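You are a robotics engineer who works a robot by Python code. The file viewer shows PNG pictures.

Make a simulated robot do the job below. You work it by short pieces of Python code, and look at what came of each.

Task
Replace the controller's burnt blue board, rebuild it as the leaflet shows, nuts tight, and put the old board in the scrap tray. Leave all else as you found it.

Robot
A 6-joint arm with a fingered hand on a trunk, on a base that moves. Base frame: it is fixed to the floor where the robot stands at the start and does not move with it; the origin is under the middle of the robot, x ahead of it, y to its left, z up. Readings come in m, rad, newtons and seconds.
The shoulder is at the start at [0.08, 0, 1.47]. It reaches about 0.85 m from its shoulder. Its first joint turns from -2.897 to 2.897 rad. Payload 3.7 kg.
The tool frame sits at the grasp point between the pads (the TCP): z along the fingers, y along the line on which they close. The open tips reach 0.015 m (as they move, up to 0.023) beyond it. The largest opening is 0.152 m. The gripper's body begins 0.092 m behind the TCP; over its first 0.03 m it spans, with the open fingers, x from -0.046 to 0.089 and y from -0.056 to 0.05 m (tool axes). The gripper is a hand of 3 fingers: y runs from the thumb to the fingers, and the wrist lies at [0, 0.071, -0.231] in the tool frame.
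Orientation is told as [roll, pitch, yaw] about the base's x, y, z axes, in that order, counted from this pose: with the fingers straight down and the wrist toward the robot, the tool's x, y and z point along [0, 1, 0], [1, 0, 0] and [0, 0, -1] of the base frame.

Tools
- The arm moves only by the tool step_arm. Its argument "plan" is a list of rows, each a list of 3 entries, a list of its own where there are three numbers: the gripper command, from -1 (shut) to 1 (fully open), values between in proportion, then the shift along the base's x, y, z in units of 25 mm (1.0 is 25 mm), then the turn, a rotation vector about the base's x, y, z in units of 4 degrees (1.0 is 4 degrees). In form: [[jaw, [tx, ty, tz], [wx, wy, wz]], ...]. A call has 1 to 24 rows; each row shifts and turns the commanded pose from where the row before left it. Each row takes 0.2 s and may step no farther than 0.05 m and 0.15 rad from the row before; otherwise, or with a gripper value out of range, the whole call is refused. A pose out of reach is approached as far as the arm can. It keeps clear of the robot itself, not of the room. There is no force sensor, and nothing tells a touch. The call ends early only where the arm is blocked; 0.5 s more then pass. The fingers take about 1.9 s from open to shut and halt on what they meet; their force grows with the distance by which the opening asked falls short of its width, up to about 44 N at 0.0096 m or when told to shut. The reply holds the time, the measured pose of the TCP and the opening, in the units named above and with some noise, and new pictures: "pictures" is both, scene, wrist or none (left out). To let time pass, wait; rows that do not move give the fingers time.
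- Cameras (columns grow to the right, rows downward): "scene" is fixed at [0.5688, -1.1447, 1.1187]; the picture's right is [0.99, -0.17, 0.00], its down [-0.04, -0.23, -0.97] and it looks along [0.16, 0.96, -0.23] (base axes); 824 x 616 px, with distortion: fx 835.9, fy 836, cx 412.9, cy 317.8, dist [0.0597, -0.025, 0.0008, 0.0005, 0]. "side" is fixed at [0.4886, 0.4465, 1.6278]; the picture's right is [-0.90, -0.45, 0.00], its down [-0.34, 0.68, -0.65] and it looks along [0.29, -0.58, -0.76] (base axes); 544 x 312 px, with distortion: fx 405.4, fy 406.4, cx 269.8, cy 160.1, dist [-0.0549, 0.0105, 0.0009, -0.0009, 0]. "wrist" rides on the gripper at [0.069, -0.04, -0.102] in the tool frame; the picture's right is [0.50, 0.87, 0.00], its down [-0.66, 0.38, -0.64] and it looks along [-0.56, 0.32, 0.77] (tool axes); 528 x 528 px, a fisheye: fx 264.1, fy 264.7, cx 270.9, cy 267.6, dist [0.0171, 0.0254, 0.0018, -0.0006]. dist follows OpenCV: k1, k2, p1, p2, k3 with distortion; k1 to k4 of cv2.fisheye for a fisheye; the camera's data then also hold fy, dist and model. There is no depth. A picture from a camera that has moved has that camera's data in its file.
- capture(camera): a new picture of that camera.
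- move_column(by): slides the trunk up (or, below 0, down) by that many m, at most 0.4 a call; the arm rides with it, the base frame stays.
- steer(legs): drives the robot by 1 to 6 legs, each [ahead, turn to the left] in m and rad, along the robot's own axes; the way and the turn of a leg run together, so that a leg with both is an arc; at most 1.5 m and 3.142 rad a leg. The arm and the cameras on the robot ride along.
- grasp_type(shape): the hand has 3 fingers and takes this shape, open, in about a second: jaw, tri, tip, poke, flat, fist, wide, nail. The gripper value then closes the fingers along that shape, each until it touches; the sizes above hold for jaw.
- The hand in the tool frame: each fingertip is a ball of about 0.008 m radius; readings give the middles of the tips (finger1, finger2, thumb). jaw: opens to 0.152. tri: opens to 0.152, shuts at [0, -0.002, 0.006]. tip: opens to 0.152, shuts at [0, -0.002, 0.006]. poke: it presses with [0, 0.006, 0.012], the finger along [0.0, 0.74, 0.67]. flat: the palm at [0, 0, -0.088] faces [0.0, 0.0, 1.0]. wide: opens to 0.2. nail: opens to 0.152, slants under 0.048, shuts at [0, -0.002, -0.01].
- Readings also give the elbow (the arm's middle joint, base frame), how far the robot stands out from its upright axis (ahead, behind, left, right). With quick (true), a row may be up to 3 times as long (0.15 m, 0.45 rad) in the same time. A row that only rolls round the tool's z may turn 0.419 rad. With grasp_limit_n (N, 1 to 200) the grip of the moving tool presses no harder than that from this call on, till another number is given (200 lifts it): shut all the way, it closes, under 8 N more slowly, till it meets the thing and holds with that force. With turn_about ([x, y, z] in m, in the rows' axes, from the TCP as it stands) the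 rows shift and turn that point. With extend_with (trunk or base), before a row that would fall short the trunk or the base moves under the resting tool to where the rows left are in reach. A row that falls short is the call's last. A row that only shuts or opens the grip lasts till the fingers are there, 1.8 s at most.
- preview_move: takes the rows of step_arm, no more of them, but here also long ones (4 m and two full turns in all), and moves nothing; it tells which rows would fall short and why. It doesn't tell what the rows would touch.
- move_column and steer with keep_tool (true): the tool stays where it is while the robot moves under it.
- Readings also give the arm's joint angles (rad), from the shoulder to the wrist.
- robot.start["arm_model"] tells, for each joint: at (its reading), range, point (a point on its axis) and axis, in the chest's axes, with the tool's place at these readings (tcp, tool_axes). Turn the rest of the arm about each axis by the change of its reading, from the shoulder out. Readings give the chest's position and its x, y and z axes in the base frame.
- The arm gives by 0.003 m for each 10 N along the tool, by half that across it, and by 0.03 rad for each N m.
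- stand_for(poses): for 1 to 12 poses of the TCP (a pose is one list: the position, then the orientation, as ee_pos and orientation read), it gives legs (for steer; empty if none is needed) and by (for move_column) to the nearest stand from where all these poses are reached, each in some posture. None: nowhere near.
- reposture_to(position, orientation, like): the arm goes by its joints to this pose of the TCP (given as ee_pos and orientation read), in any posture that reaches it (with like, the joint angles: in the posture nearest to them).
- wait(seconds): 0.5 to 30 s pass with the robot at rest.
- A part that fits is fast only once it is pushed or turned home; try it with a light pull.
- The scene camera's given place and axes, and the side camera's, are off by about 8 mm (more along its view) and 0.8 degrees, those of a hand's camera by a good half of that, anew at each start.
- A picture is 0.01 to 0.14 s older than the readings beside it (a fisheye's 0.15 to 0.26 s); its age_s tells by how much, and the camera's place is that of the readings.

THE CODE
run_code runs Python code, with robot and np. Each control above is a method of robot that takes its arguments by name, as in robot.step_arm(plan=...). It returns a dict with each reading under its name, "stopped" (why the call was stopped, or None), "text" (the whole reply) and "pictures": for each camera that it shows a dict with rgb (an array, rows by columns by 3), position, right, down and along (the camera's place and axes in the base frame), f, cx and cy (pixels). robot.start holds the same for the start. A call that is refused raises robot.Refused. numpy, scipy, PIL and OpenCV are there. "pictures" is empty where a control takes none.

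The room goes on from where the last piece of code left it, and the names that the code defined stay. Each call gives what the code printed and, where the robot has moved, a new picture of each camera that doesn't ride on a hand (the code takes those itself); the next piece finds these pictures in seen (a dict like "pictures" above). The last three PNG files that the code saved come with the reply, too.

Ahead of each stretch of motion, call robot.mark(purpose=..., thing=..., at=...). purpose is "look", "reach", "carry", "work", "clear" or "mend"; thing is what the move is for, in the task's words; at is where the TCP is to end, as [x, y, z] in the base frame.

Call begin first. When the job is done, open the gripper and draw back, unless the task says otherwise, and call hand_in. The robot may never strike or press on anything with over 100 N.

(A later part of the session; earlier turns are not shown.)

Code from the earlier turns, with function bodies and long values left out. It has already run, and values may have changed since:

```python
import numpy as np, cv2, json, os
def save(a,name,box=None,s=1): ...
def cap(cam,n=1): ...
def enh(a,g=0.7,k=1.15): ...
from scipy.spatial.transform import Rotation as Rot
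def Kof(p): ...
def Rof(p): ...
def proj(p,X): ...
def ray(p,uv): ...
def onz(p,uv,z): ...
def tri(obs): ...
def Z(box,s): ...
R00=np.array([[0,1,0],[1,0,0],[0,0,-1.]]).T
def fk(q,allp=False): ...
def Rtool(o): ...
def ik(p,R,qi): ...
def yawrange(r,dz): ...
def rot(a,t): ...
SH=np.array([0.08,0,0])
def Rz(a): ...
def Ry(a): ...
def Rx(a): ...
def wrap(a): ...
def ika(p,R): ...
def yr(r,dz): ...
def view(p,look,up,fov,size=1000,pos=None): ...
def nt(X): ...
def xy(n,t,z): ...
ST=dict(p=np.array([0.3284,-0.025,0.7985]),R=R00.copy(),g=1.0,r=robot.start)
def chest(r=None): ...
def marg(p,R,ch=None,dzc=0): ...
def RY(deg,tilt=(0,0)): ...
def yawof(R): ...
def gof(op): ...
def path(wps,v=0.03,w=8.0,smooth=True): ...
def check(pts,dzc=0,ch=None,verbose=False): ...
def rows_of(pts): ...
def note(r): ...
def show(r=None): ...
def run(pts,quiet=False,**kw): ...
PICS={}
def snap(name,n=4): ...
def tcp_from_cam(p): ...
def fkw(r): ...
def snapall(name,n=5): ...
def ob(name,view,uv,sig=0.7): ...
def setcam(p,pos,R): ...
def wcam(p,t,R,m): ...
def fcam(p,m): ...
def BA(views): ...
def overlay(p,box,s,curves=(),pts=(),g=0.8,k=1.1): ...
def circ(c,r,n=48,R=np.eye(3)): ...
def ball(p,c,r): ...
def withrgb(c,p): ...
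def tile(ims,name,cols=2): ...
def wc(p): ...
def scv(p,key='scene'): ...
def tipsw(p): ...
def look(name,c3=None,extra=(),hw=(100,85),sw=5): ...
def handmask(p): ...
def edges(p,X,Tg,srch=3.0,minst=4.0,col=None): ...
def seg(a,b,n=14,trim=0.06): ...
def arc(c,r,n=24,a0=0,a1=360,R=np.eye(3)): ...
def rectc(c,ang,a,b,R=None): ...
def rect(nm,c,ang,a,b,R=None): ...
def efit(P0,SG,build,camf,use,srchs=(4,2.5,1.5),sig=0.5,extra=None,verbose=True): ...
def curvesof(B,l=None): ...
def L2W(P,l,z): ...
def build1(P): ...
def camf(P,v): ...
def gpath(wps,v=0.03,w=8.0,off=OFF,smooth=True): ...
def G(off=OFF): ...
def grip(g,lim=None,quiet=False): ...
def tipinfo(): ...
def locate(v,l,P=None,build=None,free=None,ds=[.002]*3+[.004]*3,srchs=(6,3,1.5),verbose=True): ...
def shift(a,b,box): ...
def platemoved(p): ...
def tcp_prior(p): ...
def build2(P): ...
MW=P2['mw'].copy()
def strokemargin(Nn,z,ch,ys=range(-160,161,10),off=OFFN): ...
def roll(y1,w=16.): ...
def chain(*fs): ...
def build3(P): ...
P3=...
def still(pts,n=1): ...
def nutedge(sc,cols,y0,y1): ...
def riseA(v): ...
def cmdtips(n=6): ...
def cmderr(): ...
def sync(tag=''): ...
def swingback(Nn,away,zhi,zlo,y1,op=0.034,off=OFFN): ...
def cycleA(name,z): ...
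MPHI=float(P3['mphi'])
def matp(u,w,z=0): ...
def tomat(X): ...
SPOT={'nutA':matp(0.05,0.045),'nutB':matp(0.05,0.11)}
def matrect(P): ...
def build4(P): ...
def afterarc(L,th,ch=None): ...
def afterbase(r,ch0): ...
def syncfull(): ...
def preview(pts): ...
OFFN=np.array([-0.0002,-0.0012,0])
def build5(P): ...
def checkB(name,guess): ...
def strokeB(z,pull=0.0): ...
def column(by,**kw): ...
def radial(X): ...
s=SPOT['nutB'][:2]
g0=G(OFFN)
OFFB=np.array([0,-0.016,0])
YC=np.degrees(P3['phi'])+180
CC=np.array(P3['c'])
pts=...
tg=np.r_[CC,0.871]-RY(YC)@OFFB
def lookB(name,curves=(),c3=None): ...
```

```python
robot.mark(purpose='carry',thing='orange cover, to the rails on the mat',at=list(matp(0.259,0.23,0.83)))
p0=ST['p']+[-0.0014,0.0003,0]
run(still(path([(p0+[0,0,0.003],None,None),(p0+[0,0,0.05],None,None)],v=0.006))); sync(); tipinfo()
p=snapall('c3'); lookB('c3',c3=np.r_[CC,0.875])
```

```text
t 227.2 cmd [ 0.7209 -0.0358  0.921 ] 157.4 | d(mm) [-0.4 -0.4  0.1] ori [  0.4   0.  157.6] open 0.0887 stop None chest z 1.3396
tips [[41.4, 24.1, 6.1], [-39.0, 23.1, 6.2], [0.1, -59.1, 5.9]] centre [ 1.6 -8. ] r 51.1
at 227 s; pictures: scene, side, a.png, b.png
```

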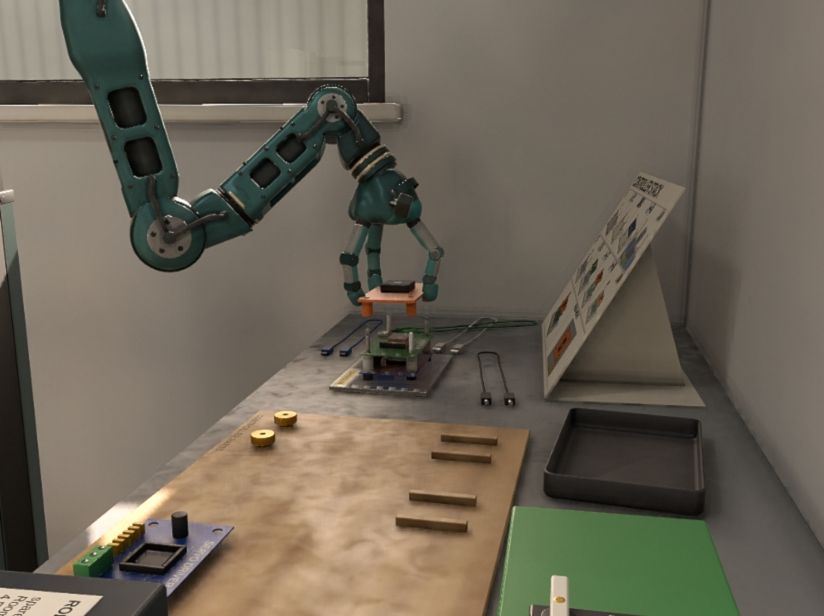

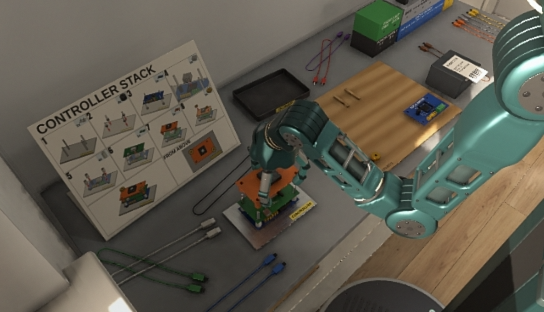

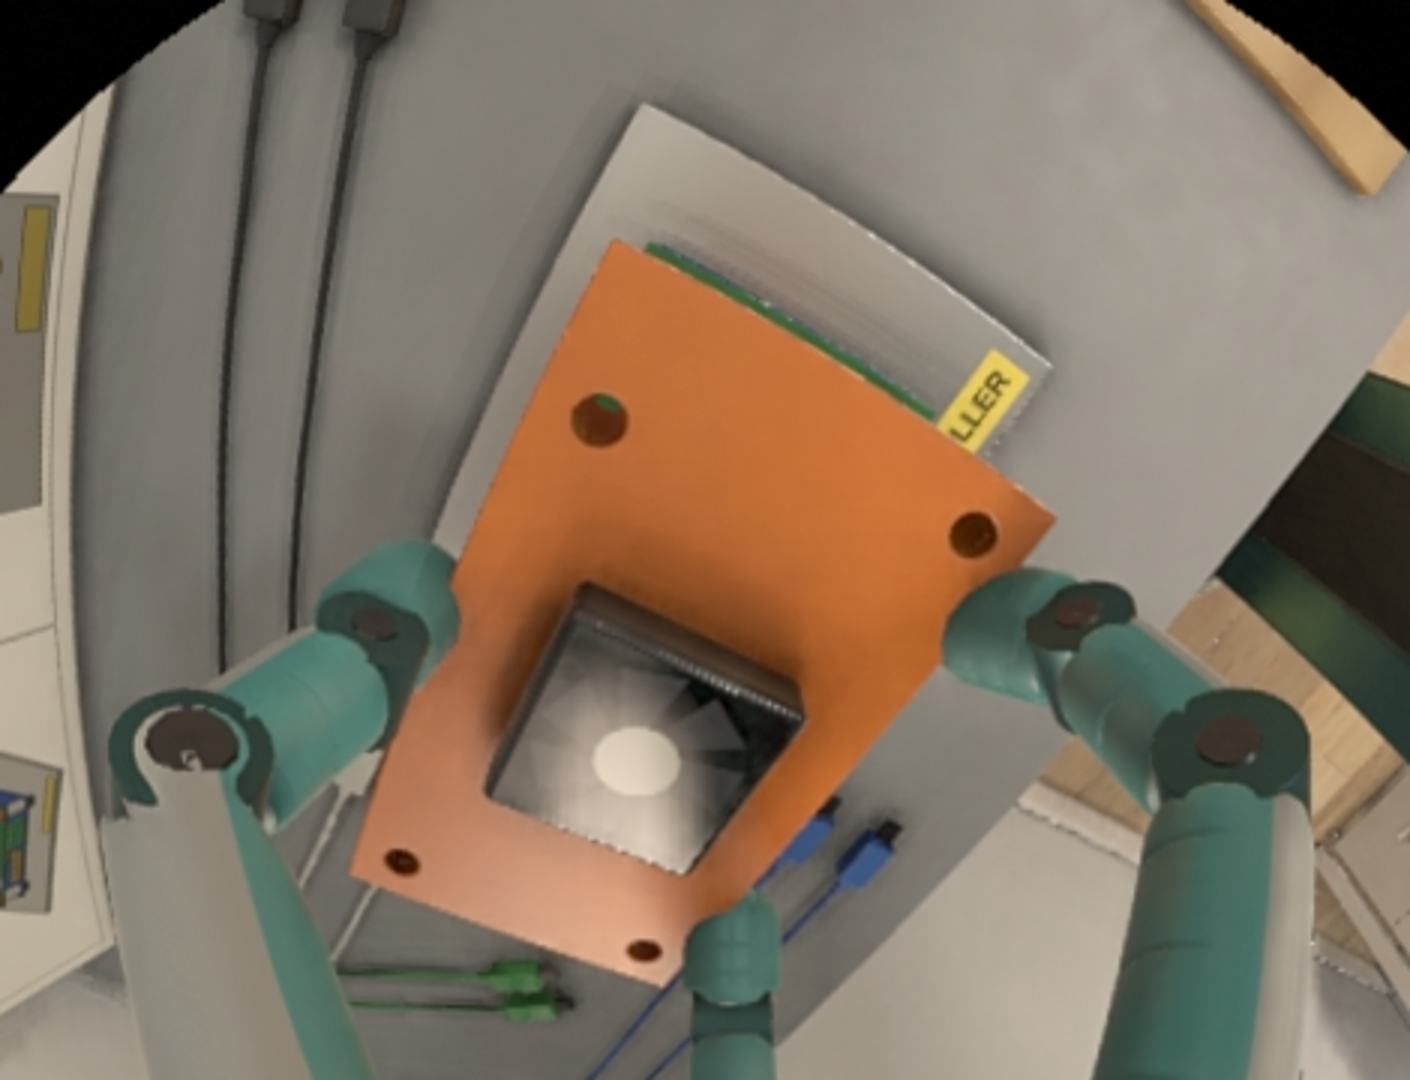

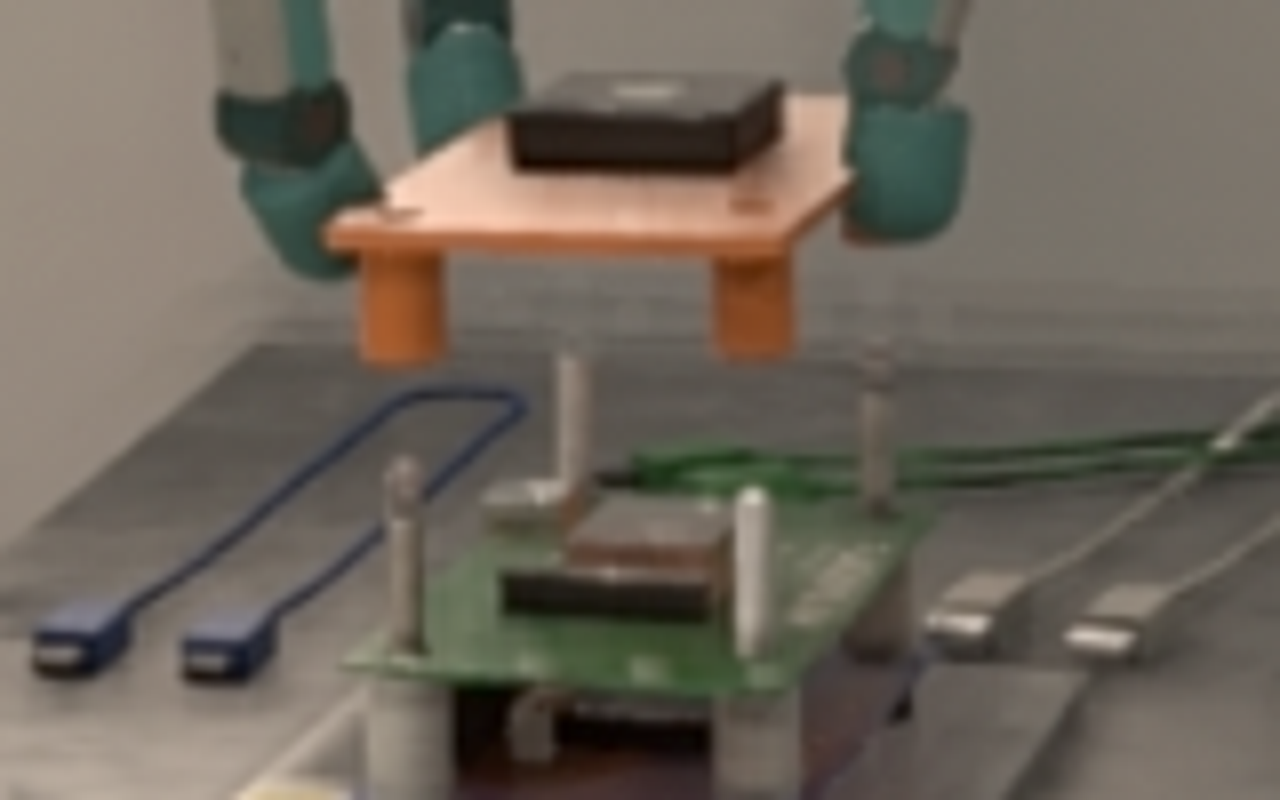

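```python
OFFC=np.array([0.0,-0.0175,0]); YP=np.degrees(MPHI)+90
sC=matp(0.253,0.230)[:2]; print(sC,radial(sC))
pts=gpath([([0.735,-0.12,0.922],143,None),([0.72,-0.33,0.90],100,None),([*sC,0.872],YP+3,None),([*sC,0.845],YP,None)],v=0.035,w=7,off=OFFC); print(len(pts),check(pts),preview(pts))
run(still(pts)); sync(); p=snapall('c4')
def rails(ws,u0=0.2295,u1=0.2888,z=0.815): return [np.array([matp(u0,w,z),matp(u1,w,z)]) for w in ws]
lookB('c4',rails([0.0557,0.105,0.206,0.255]))
```

```text
[ 0.6976 -0.494 ] (np.float64(-54.02715153175683), np.float64(0.5467684264633672))
15 0.2669535144827737 every row is in reach
t 230.6 cmd [ 0.7042 -0.4778  0.845 ] 67.8 | d(mm) [-0.7 -0.2  1.4] ori [ 0.  0. 68.] open 0.0888 stop None chest z 1.3397
at 231 s; pictures: scene, side, a.png, b.png
```

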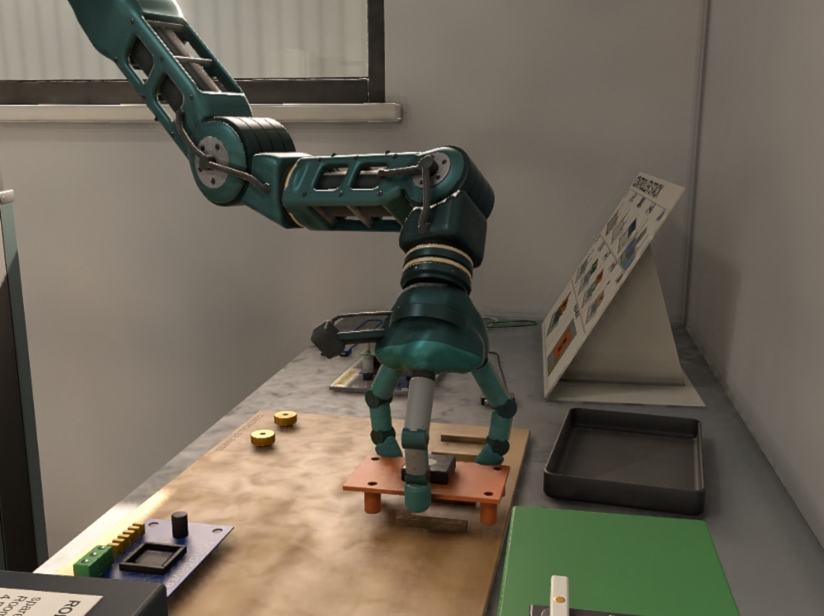

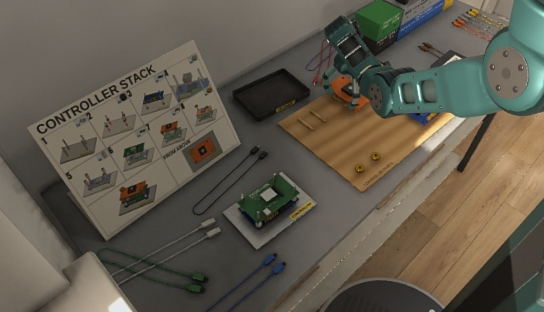

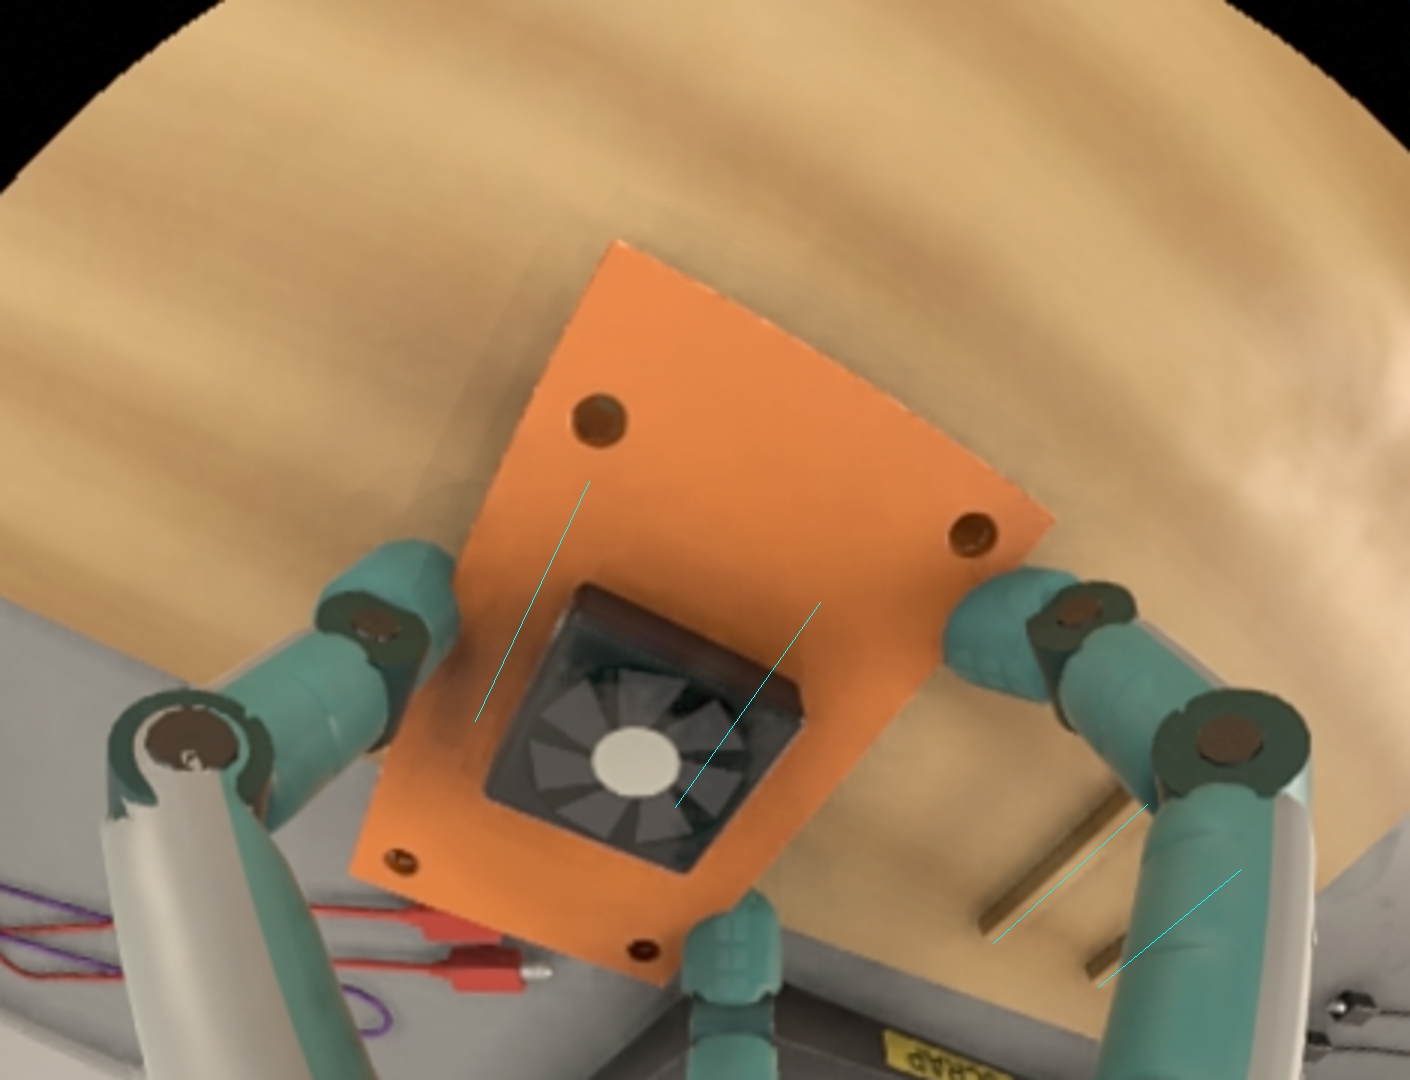

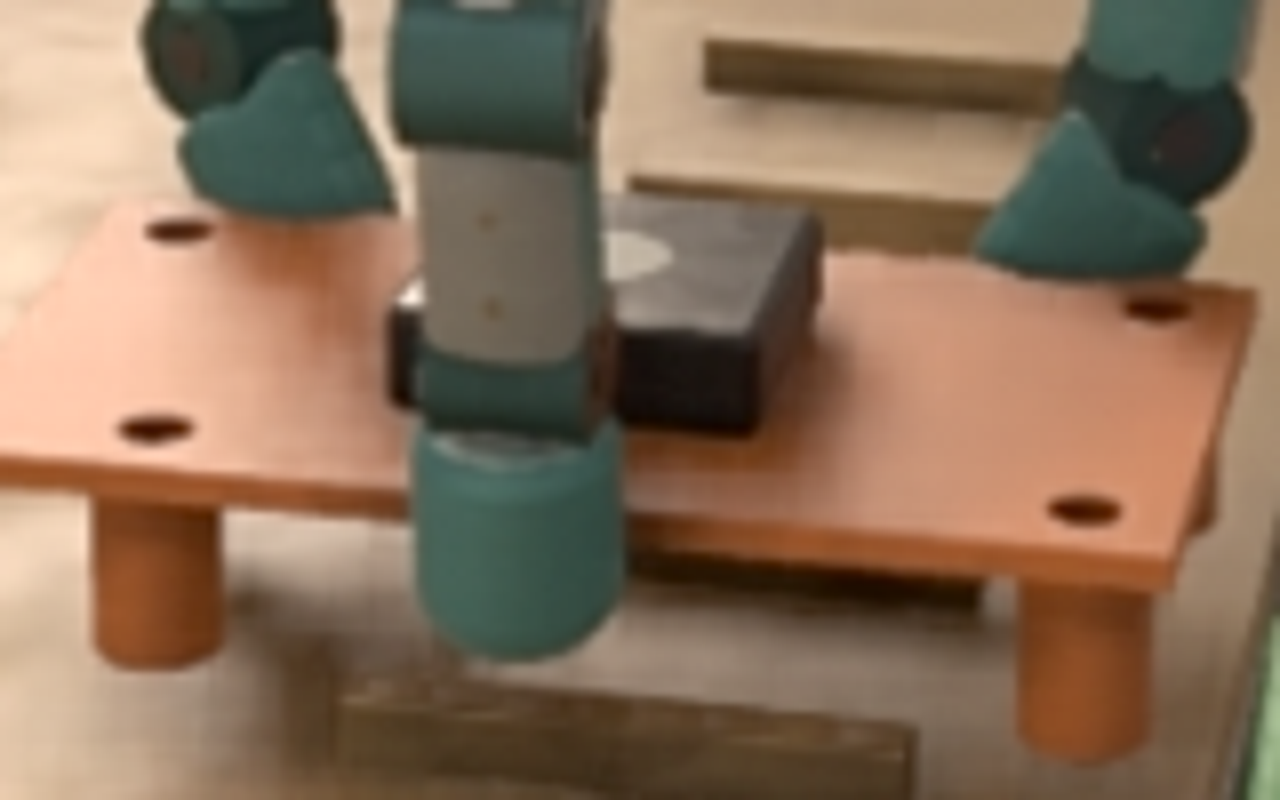

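```python
run(still(gpath([([*sC,0.8302],None,None)],v=0.005,off=OFFC))); p=snapall('c5',3)
robot.mark(purpose='clear',thing='orange cover on the mat',at=[*sC,0.88])
grip(gof(0.122)); sync(); p=snapall('c6'); lookB('c6')
PARK={'cover':(ST['p'].copy(),ST['yaw'])}
print(shift(PICS['c4'],PICS['c5'],(225,90,330,190)),shift(PICS['c5'],PICS['c6'],(225,90,330,190)))
```

```text
t 231.7 cmd [ 0.7042 -0.4778  0.8302] 67.8 | d(mm) [ 0.1 -0.6  1.4] ori [ 0.   0.1 68.1] open 0.0887 stop None chest z 1.3397
t 232.9 cmd [ 0.7042 -0.4778  0.8302] 67.8 | d(mm) [-0.8 -1.2 -0.9] ori [ 0.   0.1 68.1] open 0.1203 stop None chest z 1.3396
[-0.58  0.53] [0.76 2.24]
at 233 s; pictures: scene, side, a.png, b.png
```

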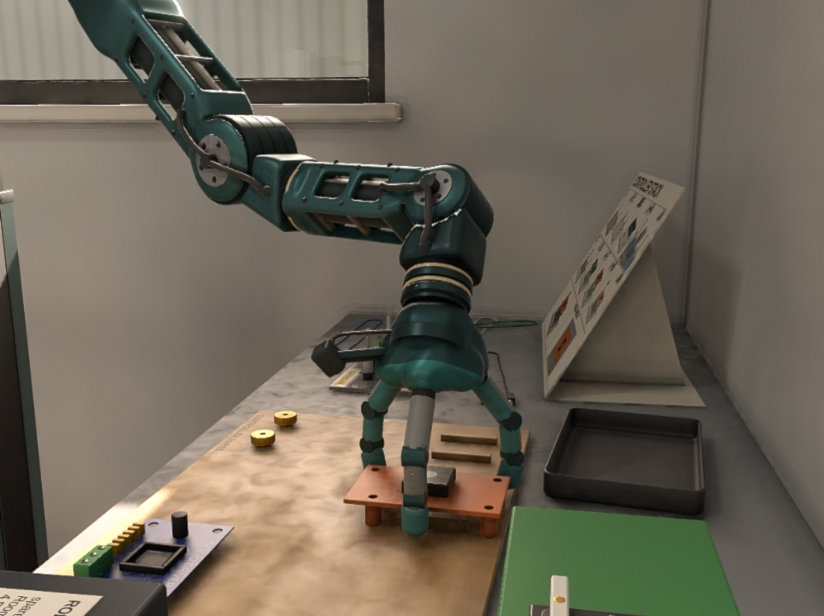

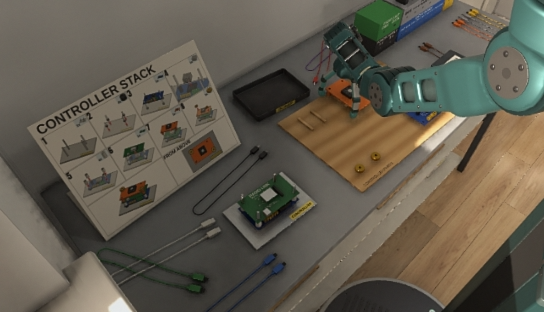

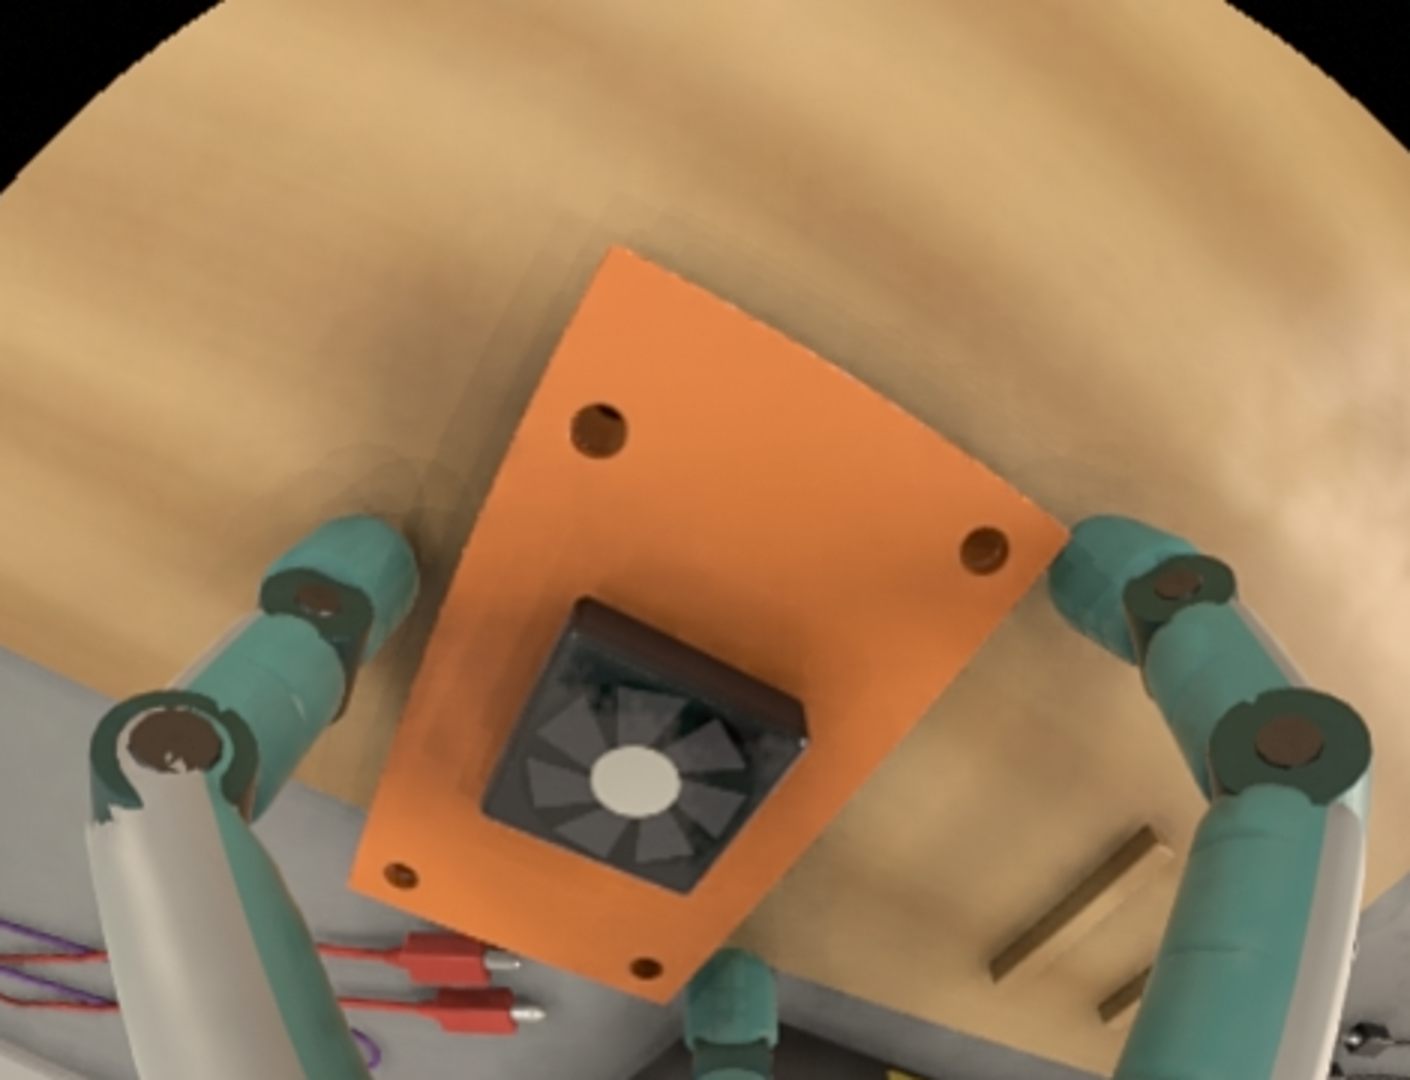

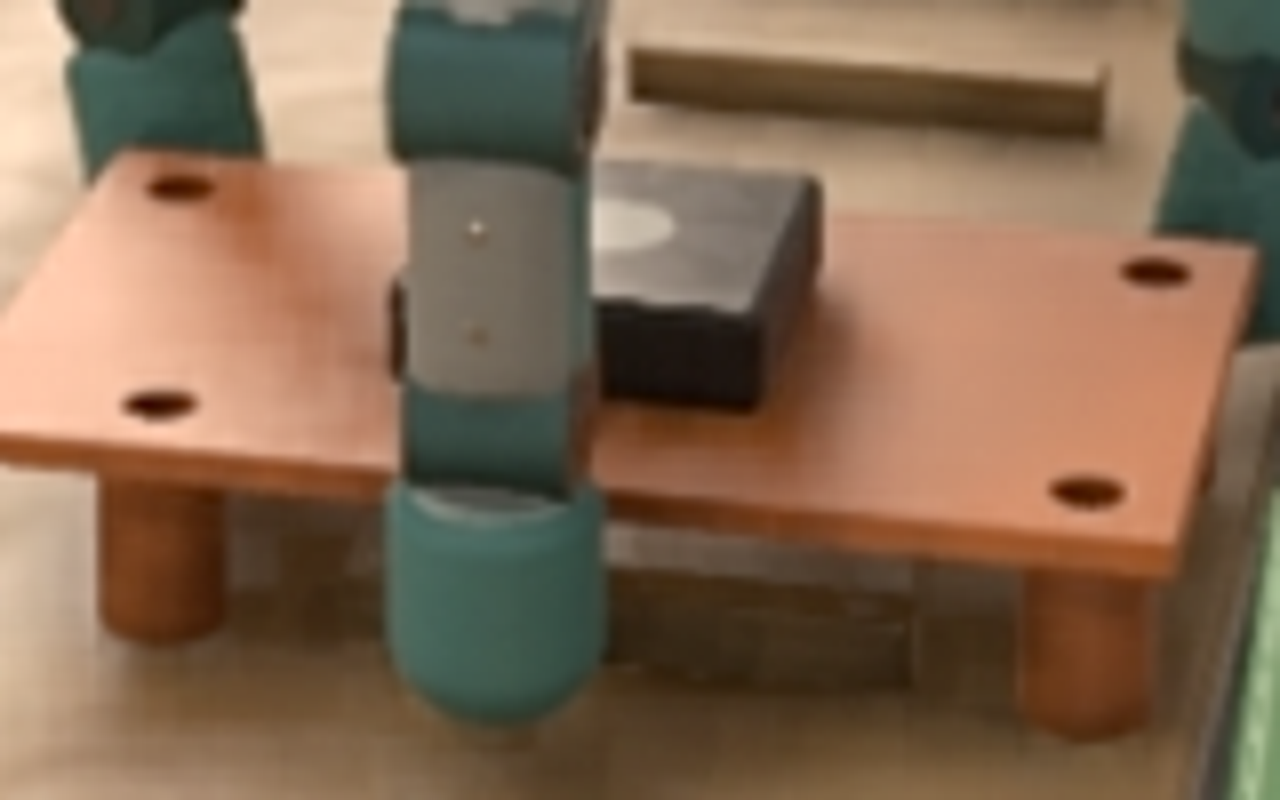

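```python
HOLES={'A':[-0.028,-0.055],'B':[0.028,0.055],'NL':[-0.028,0.055],'FR':[0.028,-0.0418]}
RB=np.array([[0,-1,0],[-1,0,0],[0,0,-1.]])   # board axes in the tool frame for the thumb-far grip
def toolcam(p): return wcam(p,np.zeros(3),np.eye(3),MW)
def buildH(P):
    R=Rot.from_rotvec(P['b'][3:]).as_matrix()@P['RB']; c=P['b'][:3]; B=rect('e',c,0,*P['bs'],R=R)
    for k,h in HOLES.items(): B['h'+k]=arc(c+R@np.r_[h,0],P['rb'],20,R=R)
    B['fan']=arc(c+R@[0,0,0.0125],0.00684,20,R=R)
    return B
def held(v,l=('eF','eR','eN','eL','hA','hB','hNL','hFR'),b0=(0,-0.0175,0.004,0,0,0),rb=0.0039,RB_=None,sg=[.004]*3+[.03]*3,srchs=(7,3,1.5),free={},verbose=True,bs=(0.076,0.130)):
    P=dict(b=np.array(b0,float),bs=np.array(bs),rb=rb,RB=RB if RB_ is None else RB_); SG=dict(b=sg,rb=0.0004); SG.update(free)
    Q,S=efit(P,SG,buildH,lambda P,v:toolcam(PICS[v]),{v:list(l)},srchs=srchs,verbose=verbose)
    print(v,'board in tool mm',np.round(Q['b'][:3]*1000,2),'+-',np.round(S['b'][:3]*1000,2),'rot deg',np.round(np.degrees(Q['b'][3:]),2),'+-',np.round(np.degrees(S['b'][3:]),2),'rb',np.round(Q['rb']*1000,2),*[(k,Q[k]) for k in free])
    return Q
print(R00.T@Rz(np.pi).T, RB)
for v in ('c3','c4','c5','c6'): Q=held(v,l=('eF','eR','eN','eL','hA','hB','hNL','hFR','fan'))
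overlay(toolcam(PICS['c6']),(30,0,500,360),3,curvesof(buildH(Q))).save('a.png')
```

```text
[[-0. -1.  0.]
 [-1.  0.  0.]
 [ 0.  0. -1.]] [[ 0. -1.  0.]
 [-1.  0.  0.]
 [ 0.  0. -1.]]
c3 eF:-0.0/0.1(9) eR:0.5/0.6(14) eN:-0.0/0.1(12) eL:-0.1/0.1(10) hA:-0.1/0.1(20) hNL:-0.0/0.1(20) hFR:0.1/0.1(20) fan:-0.2/0.2(20)
c3 board in tool mm [ -0.41 -17.72   3.37] +- [0.09 0.08 0.18] rot deg [ 1.38 -0.4   0.43] +- [0.31 0.14 0.1 ] rb 3.86
c4 eF:-0.4/0.5(11) eR:0.2/0.2(14) eN:-0.2/0.2(12) eL:0.0/0.0(10) hA:0.0/0.1(20) hNL:-0.2/0.2(20) hFR:0.1/0.1(20) fan:-0.1/0.1(20)
c4 board in tool mm [ -0.48 -17.75   3.42] +- [0.08 0.08 0.18] rot deg [ 1.56 -0.35  0.49] +- [0.31 0.14 0.1 ] rb 3.86
c5 eF:-0.2/0.2(10) eR:0.3/0.3(14) eN:-0.1/0.1(10) eL:-0.1/0.2(10) hA:-0.0/0.1(20) hNL:-0.3/0.3(20) hFR:0.1/0.1(20) fan:0.0/0.1(20)
c5 board in tool mm [ -0.54 -17.84   1.68] +- [0.08 0.08 0.17] rot deg [ 0.22 -0.    0.49] +- [0.32 0.14 0.11] rb 3.85
c6 eF:-0.1/0.1(15) eR:0.2/0.3(14) eN:-0.2/0.2(17) eL:0.1/0.1(10) hA:-0.0/0.1(20) hNL:-0.3/0.3(20) hFR:0.1/0.1(20) fan:-0.0/0.1(20)
c6 board in tool mm [ -0.77 -16.99  -0.79] +- [0.08 0.07 0.16] rot deg [ 0.18 -0.09  0.29] +- [0.29 0.13 0.1 ] rb 3.84
at 233 s; pictures: a.png
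```

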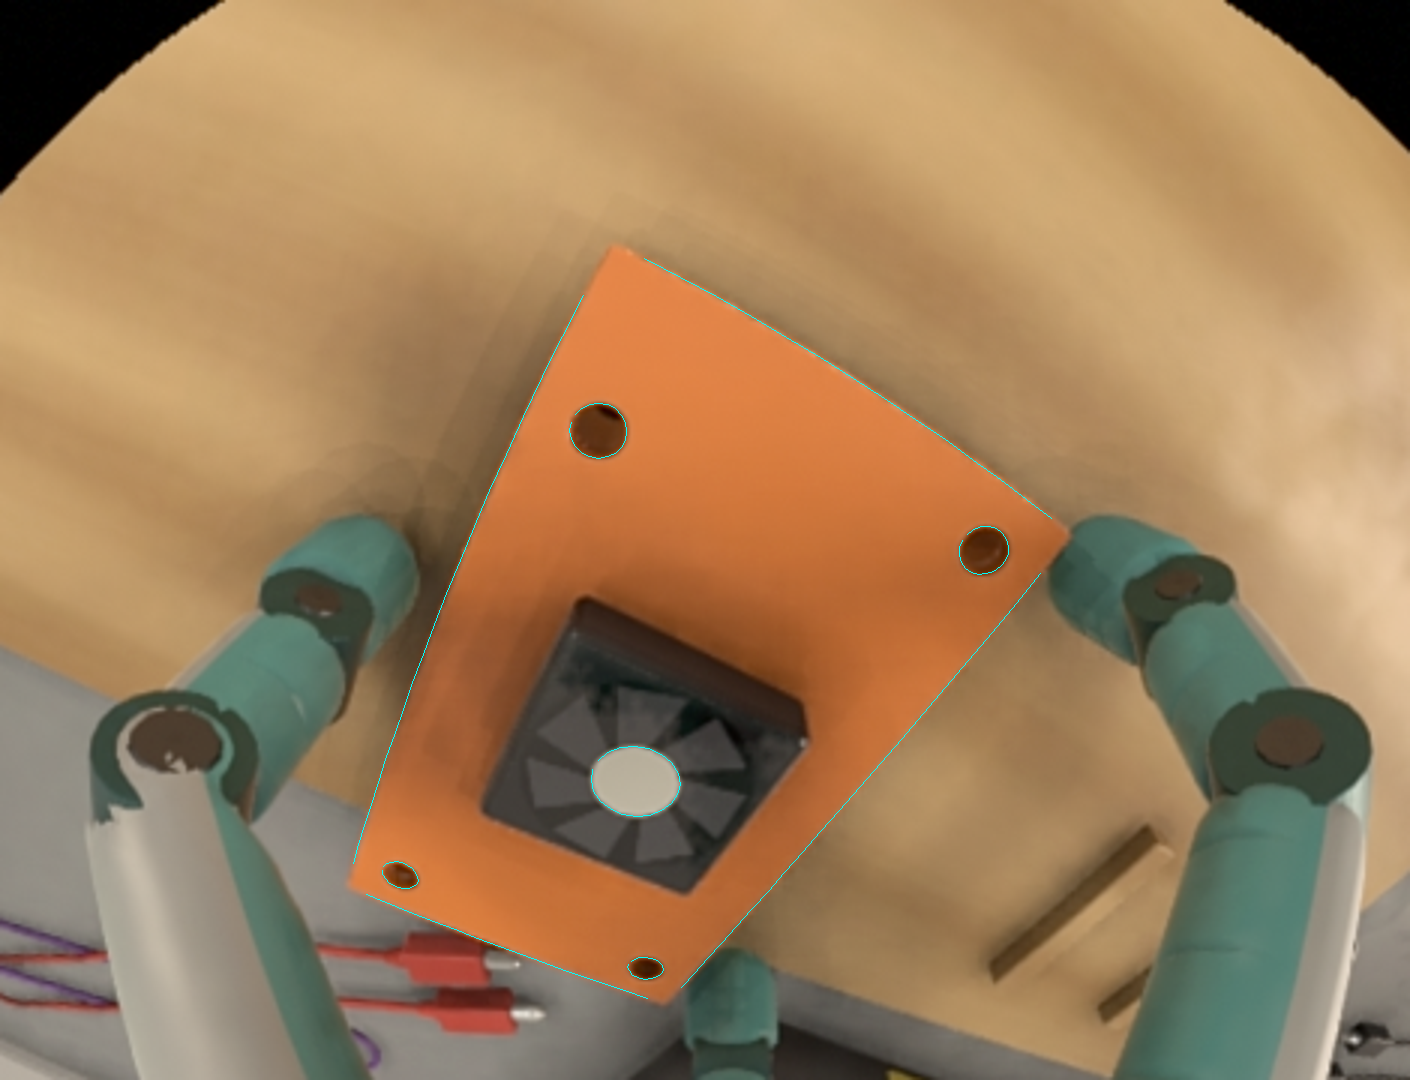

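```python
OFFB=np.array([0,-0.0175,0])
tg=np.r_[CC,0.905]-RY(YC)@OFFB
robot.mark(purpose='reach',thing='green board',at=[*tg[:2],0.847])
pts=path([(ST['p']+[0,0,0.035],None,gof(0.125)),([0.712,-0.36,0.895],95,None),([0.72,-0.15,0.912],138,None),(tg+[0,0,0.003],YC,None)],v=0.035,w=7.5); print(len(pts),check(pts))
run(still(pts)); sync(); p=snapall('g0')
def buildG(P):
    B=build3(P); c=L2W(P,P['go'],P['zg']); ph=P['phi']+P['gphi']; B.update(rect('g',c,ph,*P['gs']))
    for k,h in HOLES.items(): B['gh'+k]=arc(c+Rz(ph)@np.r_[h,0],0.0039,16)
    return B
P3.update(go=np.zeros(2),zg=0.843,gphi=0.,gs=np.array([0.076,0.130]))
B=buildG(P3); lookB('g0',curvesof(B,['pF','pR','pL','pN','gF','gR','gN','gL']),c3=np.r_[CC,0.85])
```

```text
15 0.27801434945393
t 236.4 cmd [ 0.7209 -0.0355  0.908 ] 157.4 | d(mm) [-1.2  0.6  0. ] ori [  0.3  -0.1 157.7] open 0.1232 stop None chest z 1.3396
at 236 s; pictures: scene, side, a.png, b.png
```

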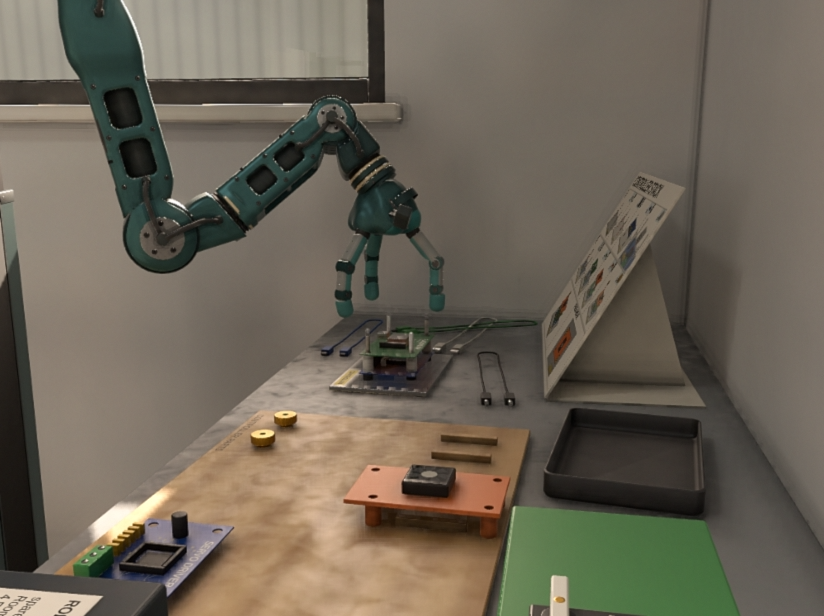

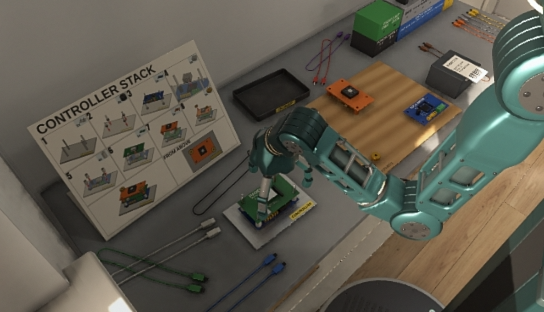

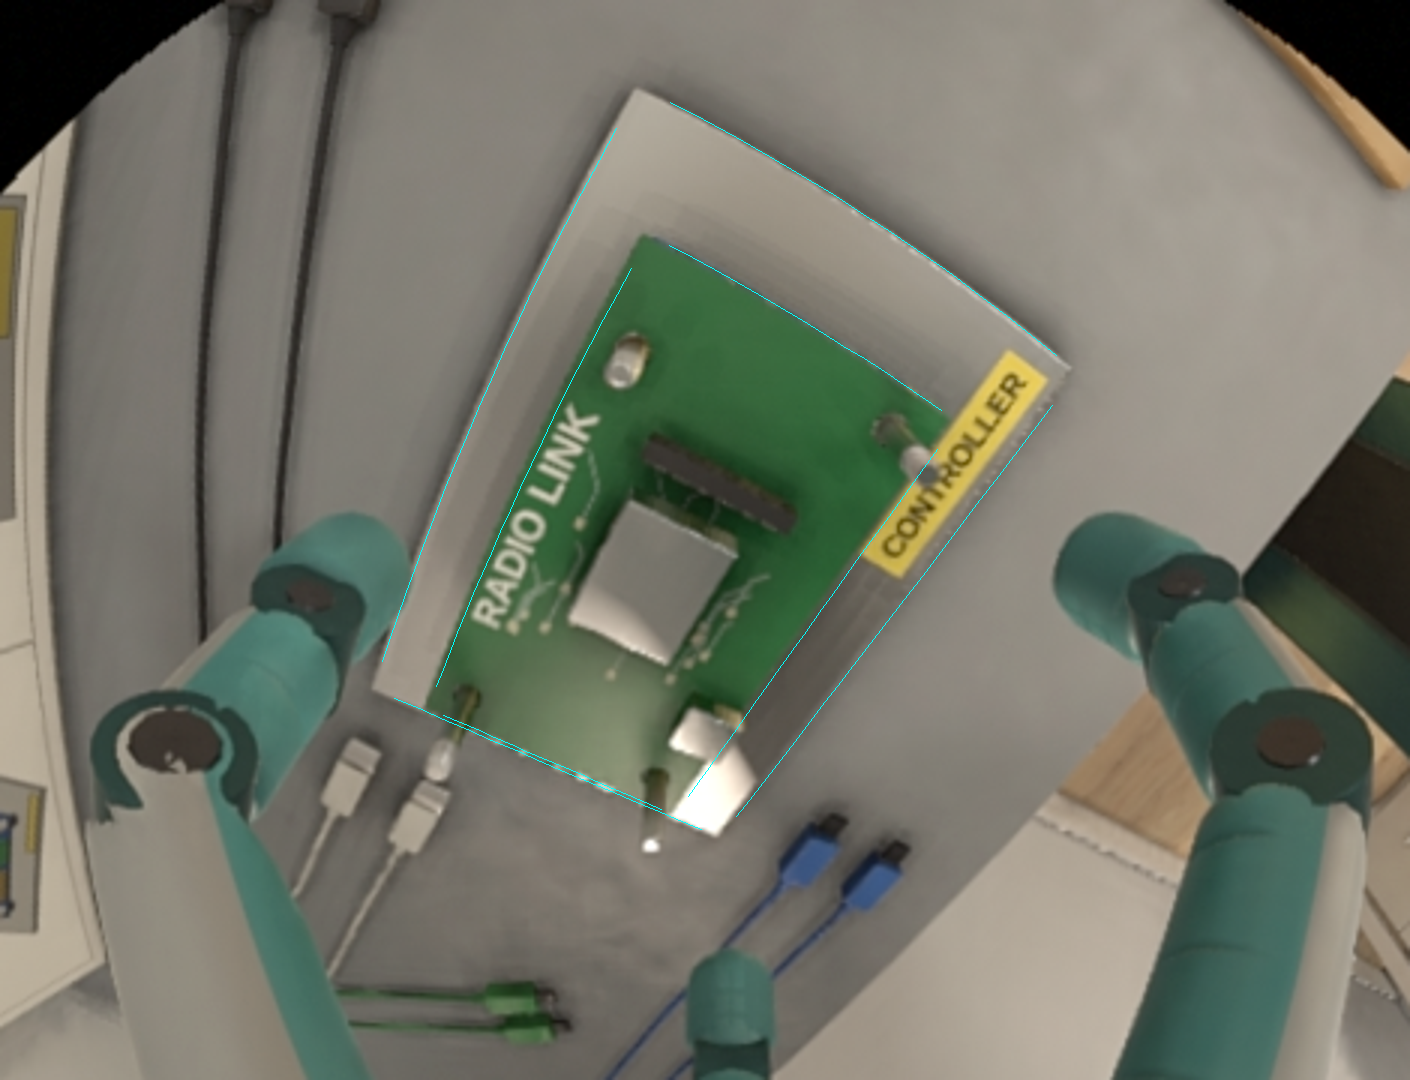

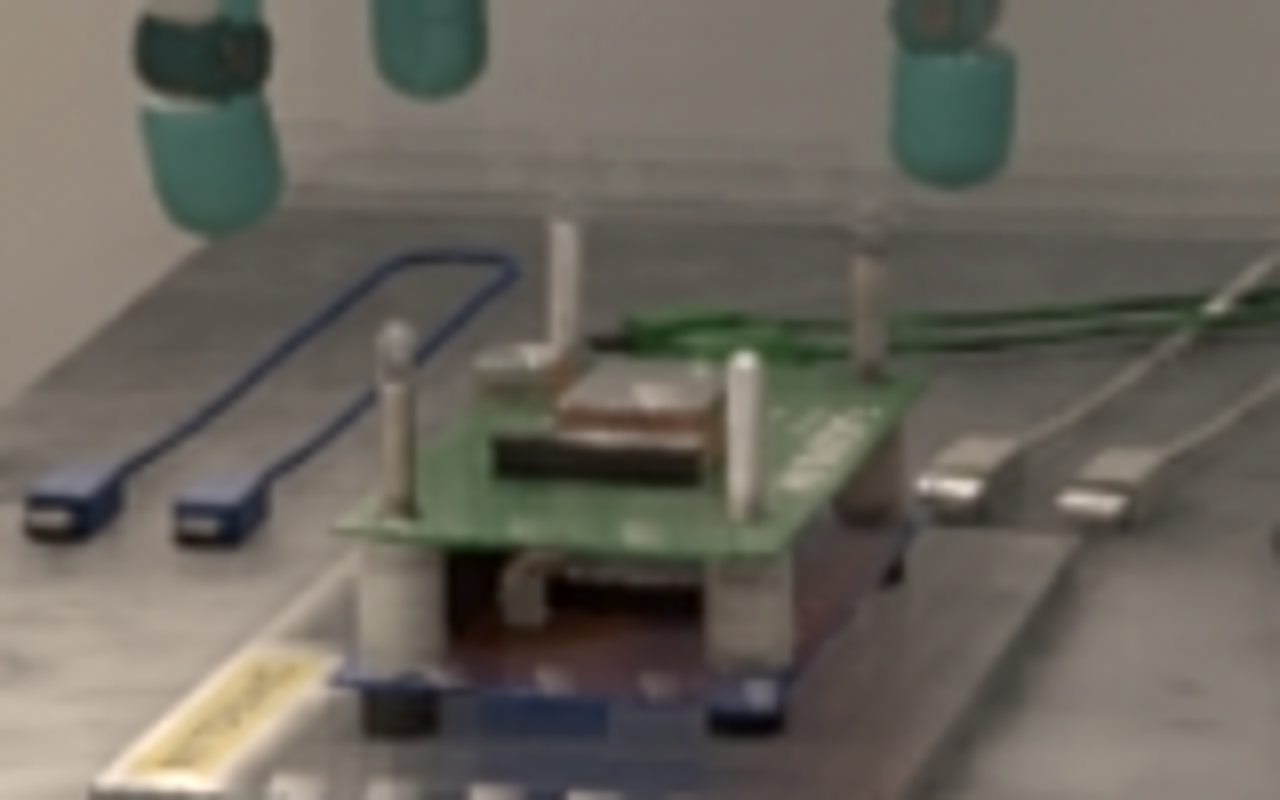

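```python
Q,t,R=locate('g0',['pF','pR','pN','pL','lR','lN','gF','gR','gN','gL'],P3,buildG,dict(go=0.001,gphi=0.01,zg=0.003),ds=[.002]*3+[.004,.004,.01])
ZG=float(Q['zg']); P3['zg']=ZG
tg=np.r_[CC,0.8478]-RY(YC)@OFFB-(t-PICS['g0']['cmd'][0])*[1,1,0]
print(tg)
run(path([(tg,YC,None)],v=0.012))
grip(gof(0.100),10); tipinfo(); p=snapall('g1'); lookB('g1')
Q,t,R=locate('g1',['pF','pR','lR','gF','gR','gN','gL'],P3,buildG,dict(go=0.001,gphi=0.01,zg=0.001),ds=[.002]*3+[.004,.004,.01])
```

```text
g0 pF:-0.1/0.1(16) pR:-0.0/0.2(14) pN:-0.4/0.4(17) pL:0.5/0.5(13) lR:0.3/0.3(7) lN:0.1/0.1(20) gF:0.0/0.1(20) gR:-0.1/0.5(14) gN:-0.0/0.4(20) gL:0.1/0.2(13)
g0 true-cmd mm [-1.27  0.78  0.4 ] +- [0.43 0.4  0.32] rot deg [-0.19  0.24  0.04]
   go [ 0.38 -0.12] [0.25 0.29]
   gphi -1.67 [3.78]
   zg 843.84 [0.5]
[ 0.7221 -0.0363  0.8478]
t 238.2 cmd [ 0.7221 -0.0363  0.8478] 157.4 | d(mm) [-0.  -0.6  0. ] ori [  0.4  -0.1 157.4] open 0.1232 stop None chest z 1.3396
t 239.5 cmd [ 0.7221 -0.0363  0.8478] 157.4 | d(mm) [ 0.5 -0.7  0.6] ori [  0.4  -0.1 157.4] open 0.0868 stop None chest z 1.3411
tips [[39.0, 23.1, 5.0], [-40.1, 23.1, 6.1], [-0.3, -58.2, 5.8]] centre [-0.5 -7.9] r 50.3
g1 pF:0.0/0.1(11) pR:-0.1/0.1(14) lR:0.2/0.2(7) gF:-0.0/0.1(12) gR:0.0/0.2(14) gN:-0.0/0.3(7) gL:0.4/0.5(2)
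g1 true-cmd mm [ 0.94 -1.08 -0.42] +- [0.3  0.31 0.9 ] rot deg [-0.28  0.15 -0.14]
   go [-0.6  -0.52] [0.35 0.28]
   gphi -3.41 [3.63]
   zg 844.12 [0.87]
at 239 s; pictures: scene, side, a.png, b.png
```

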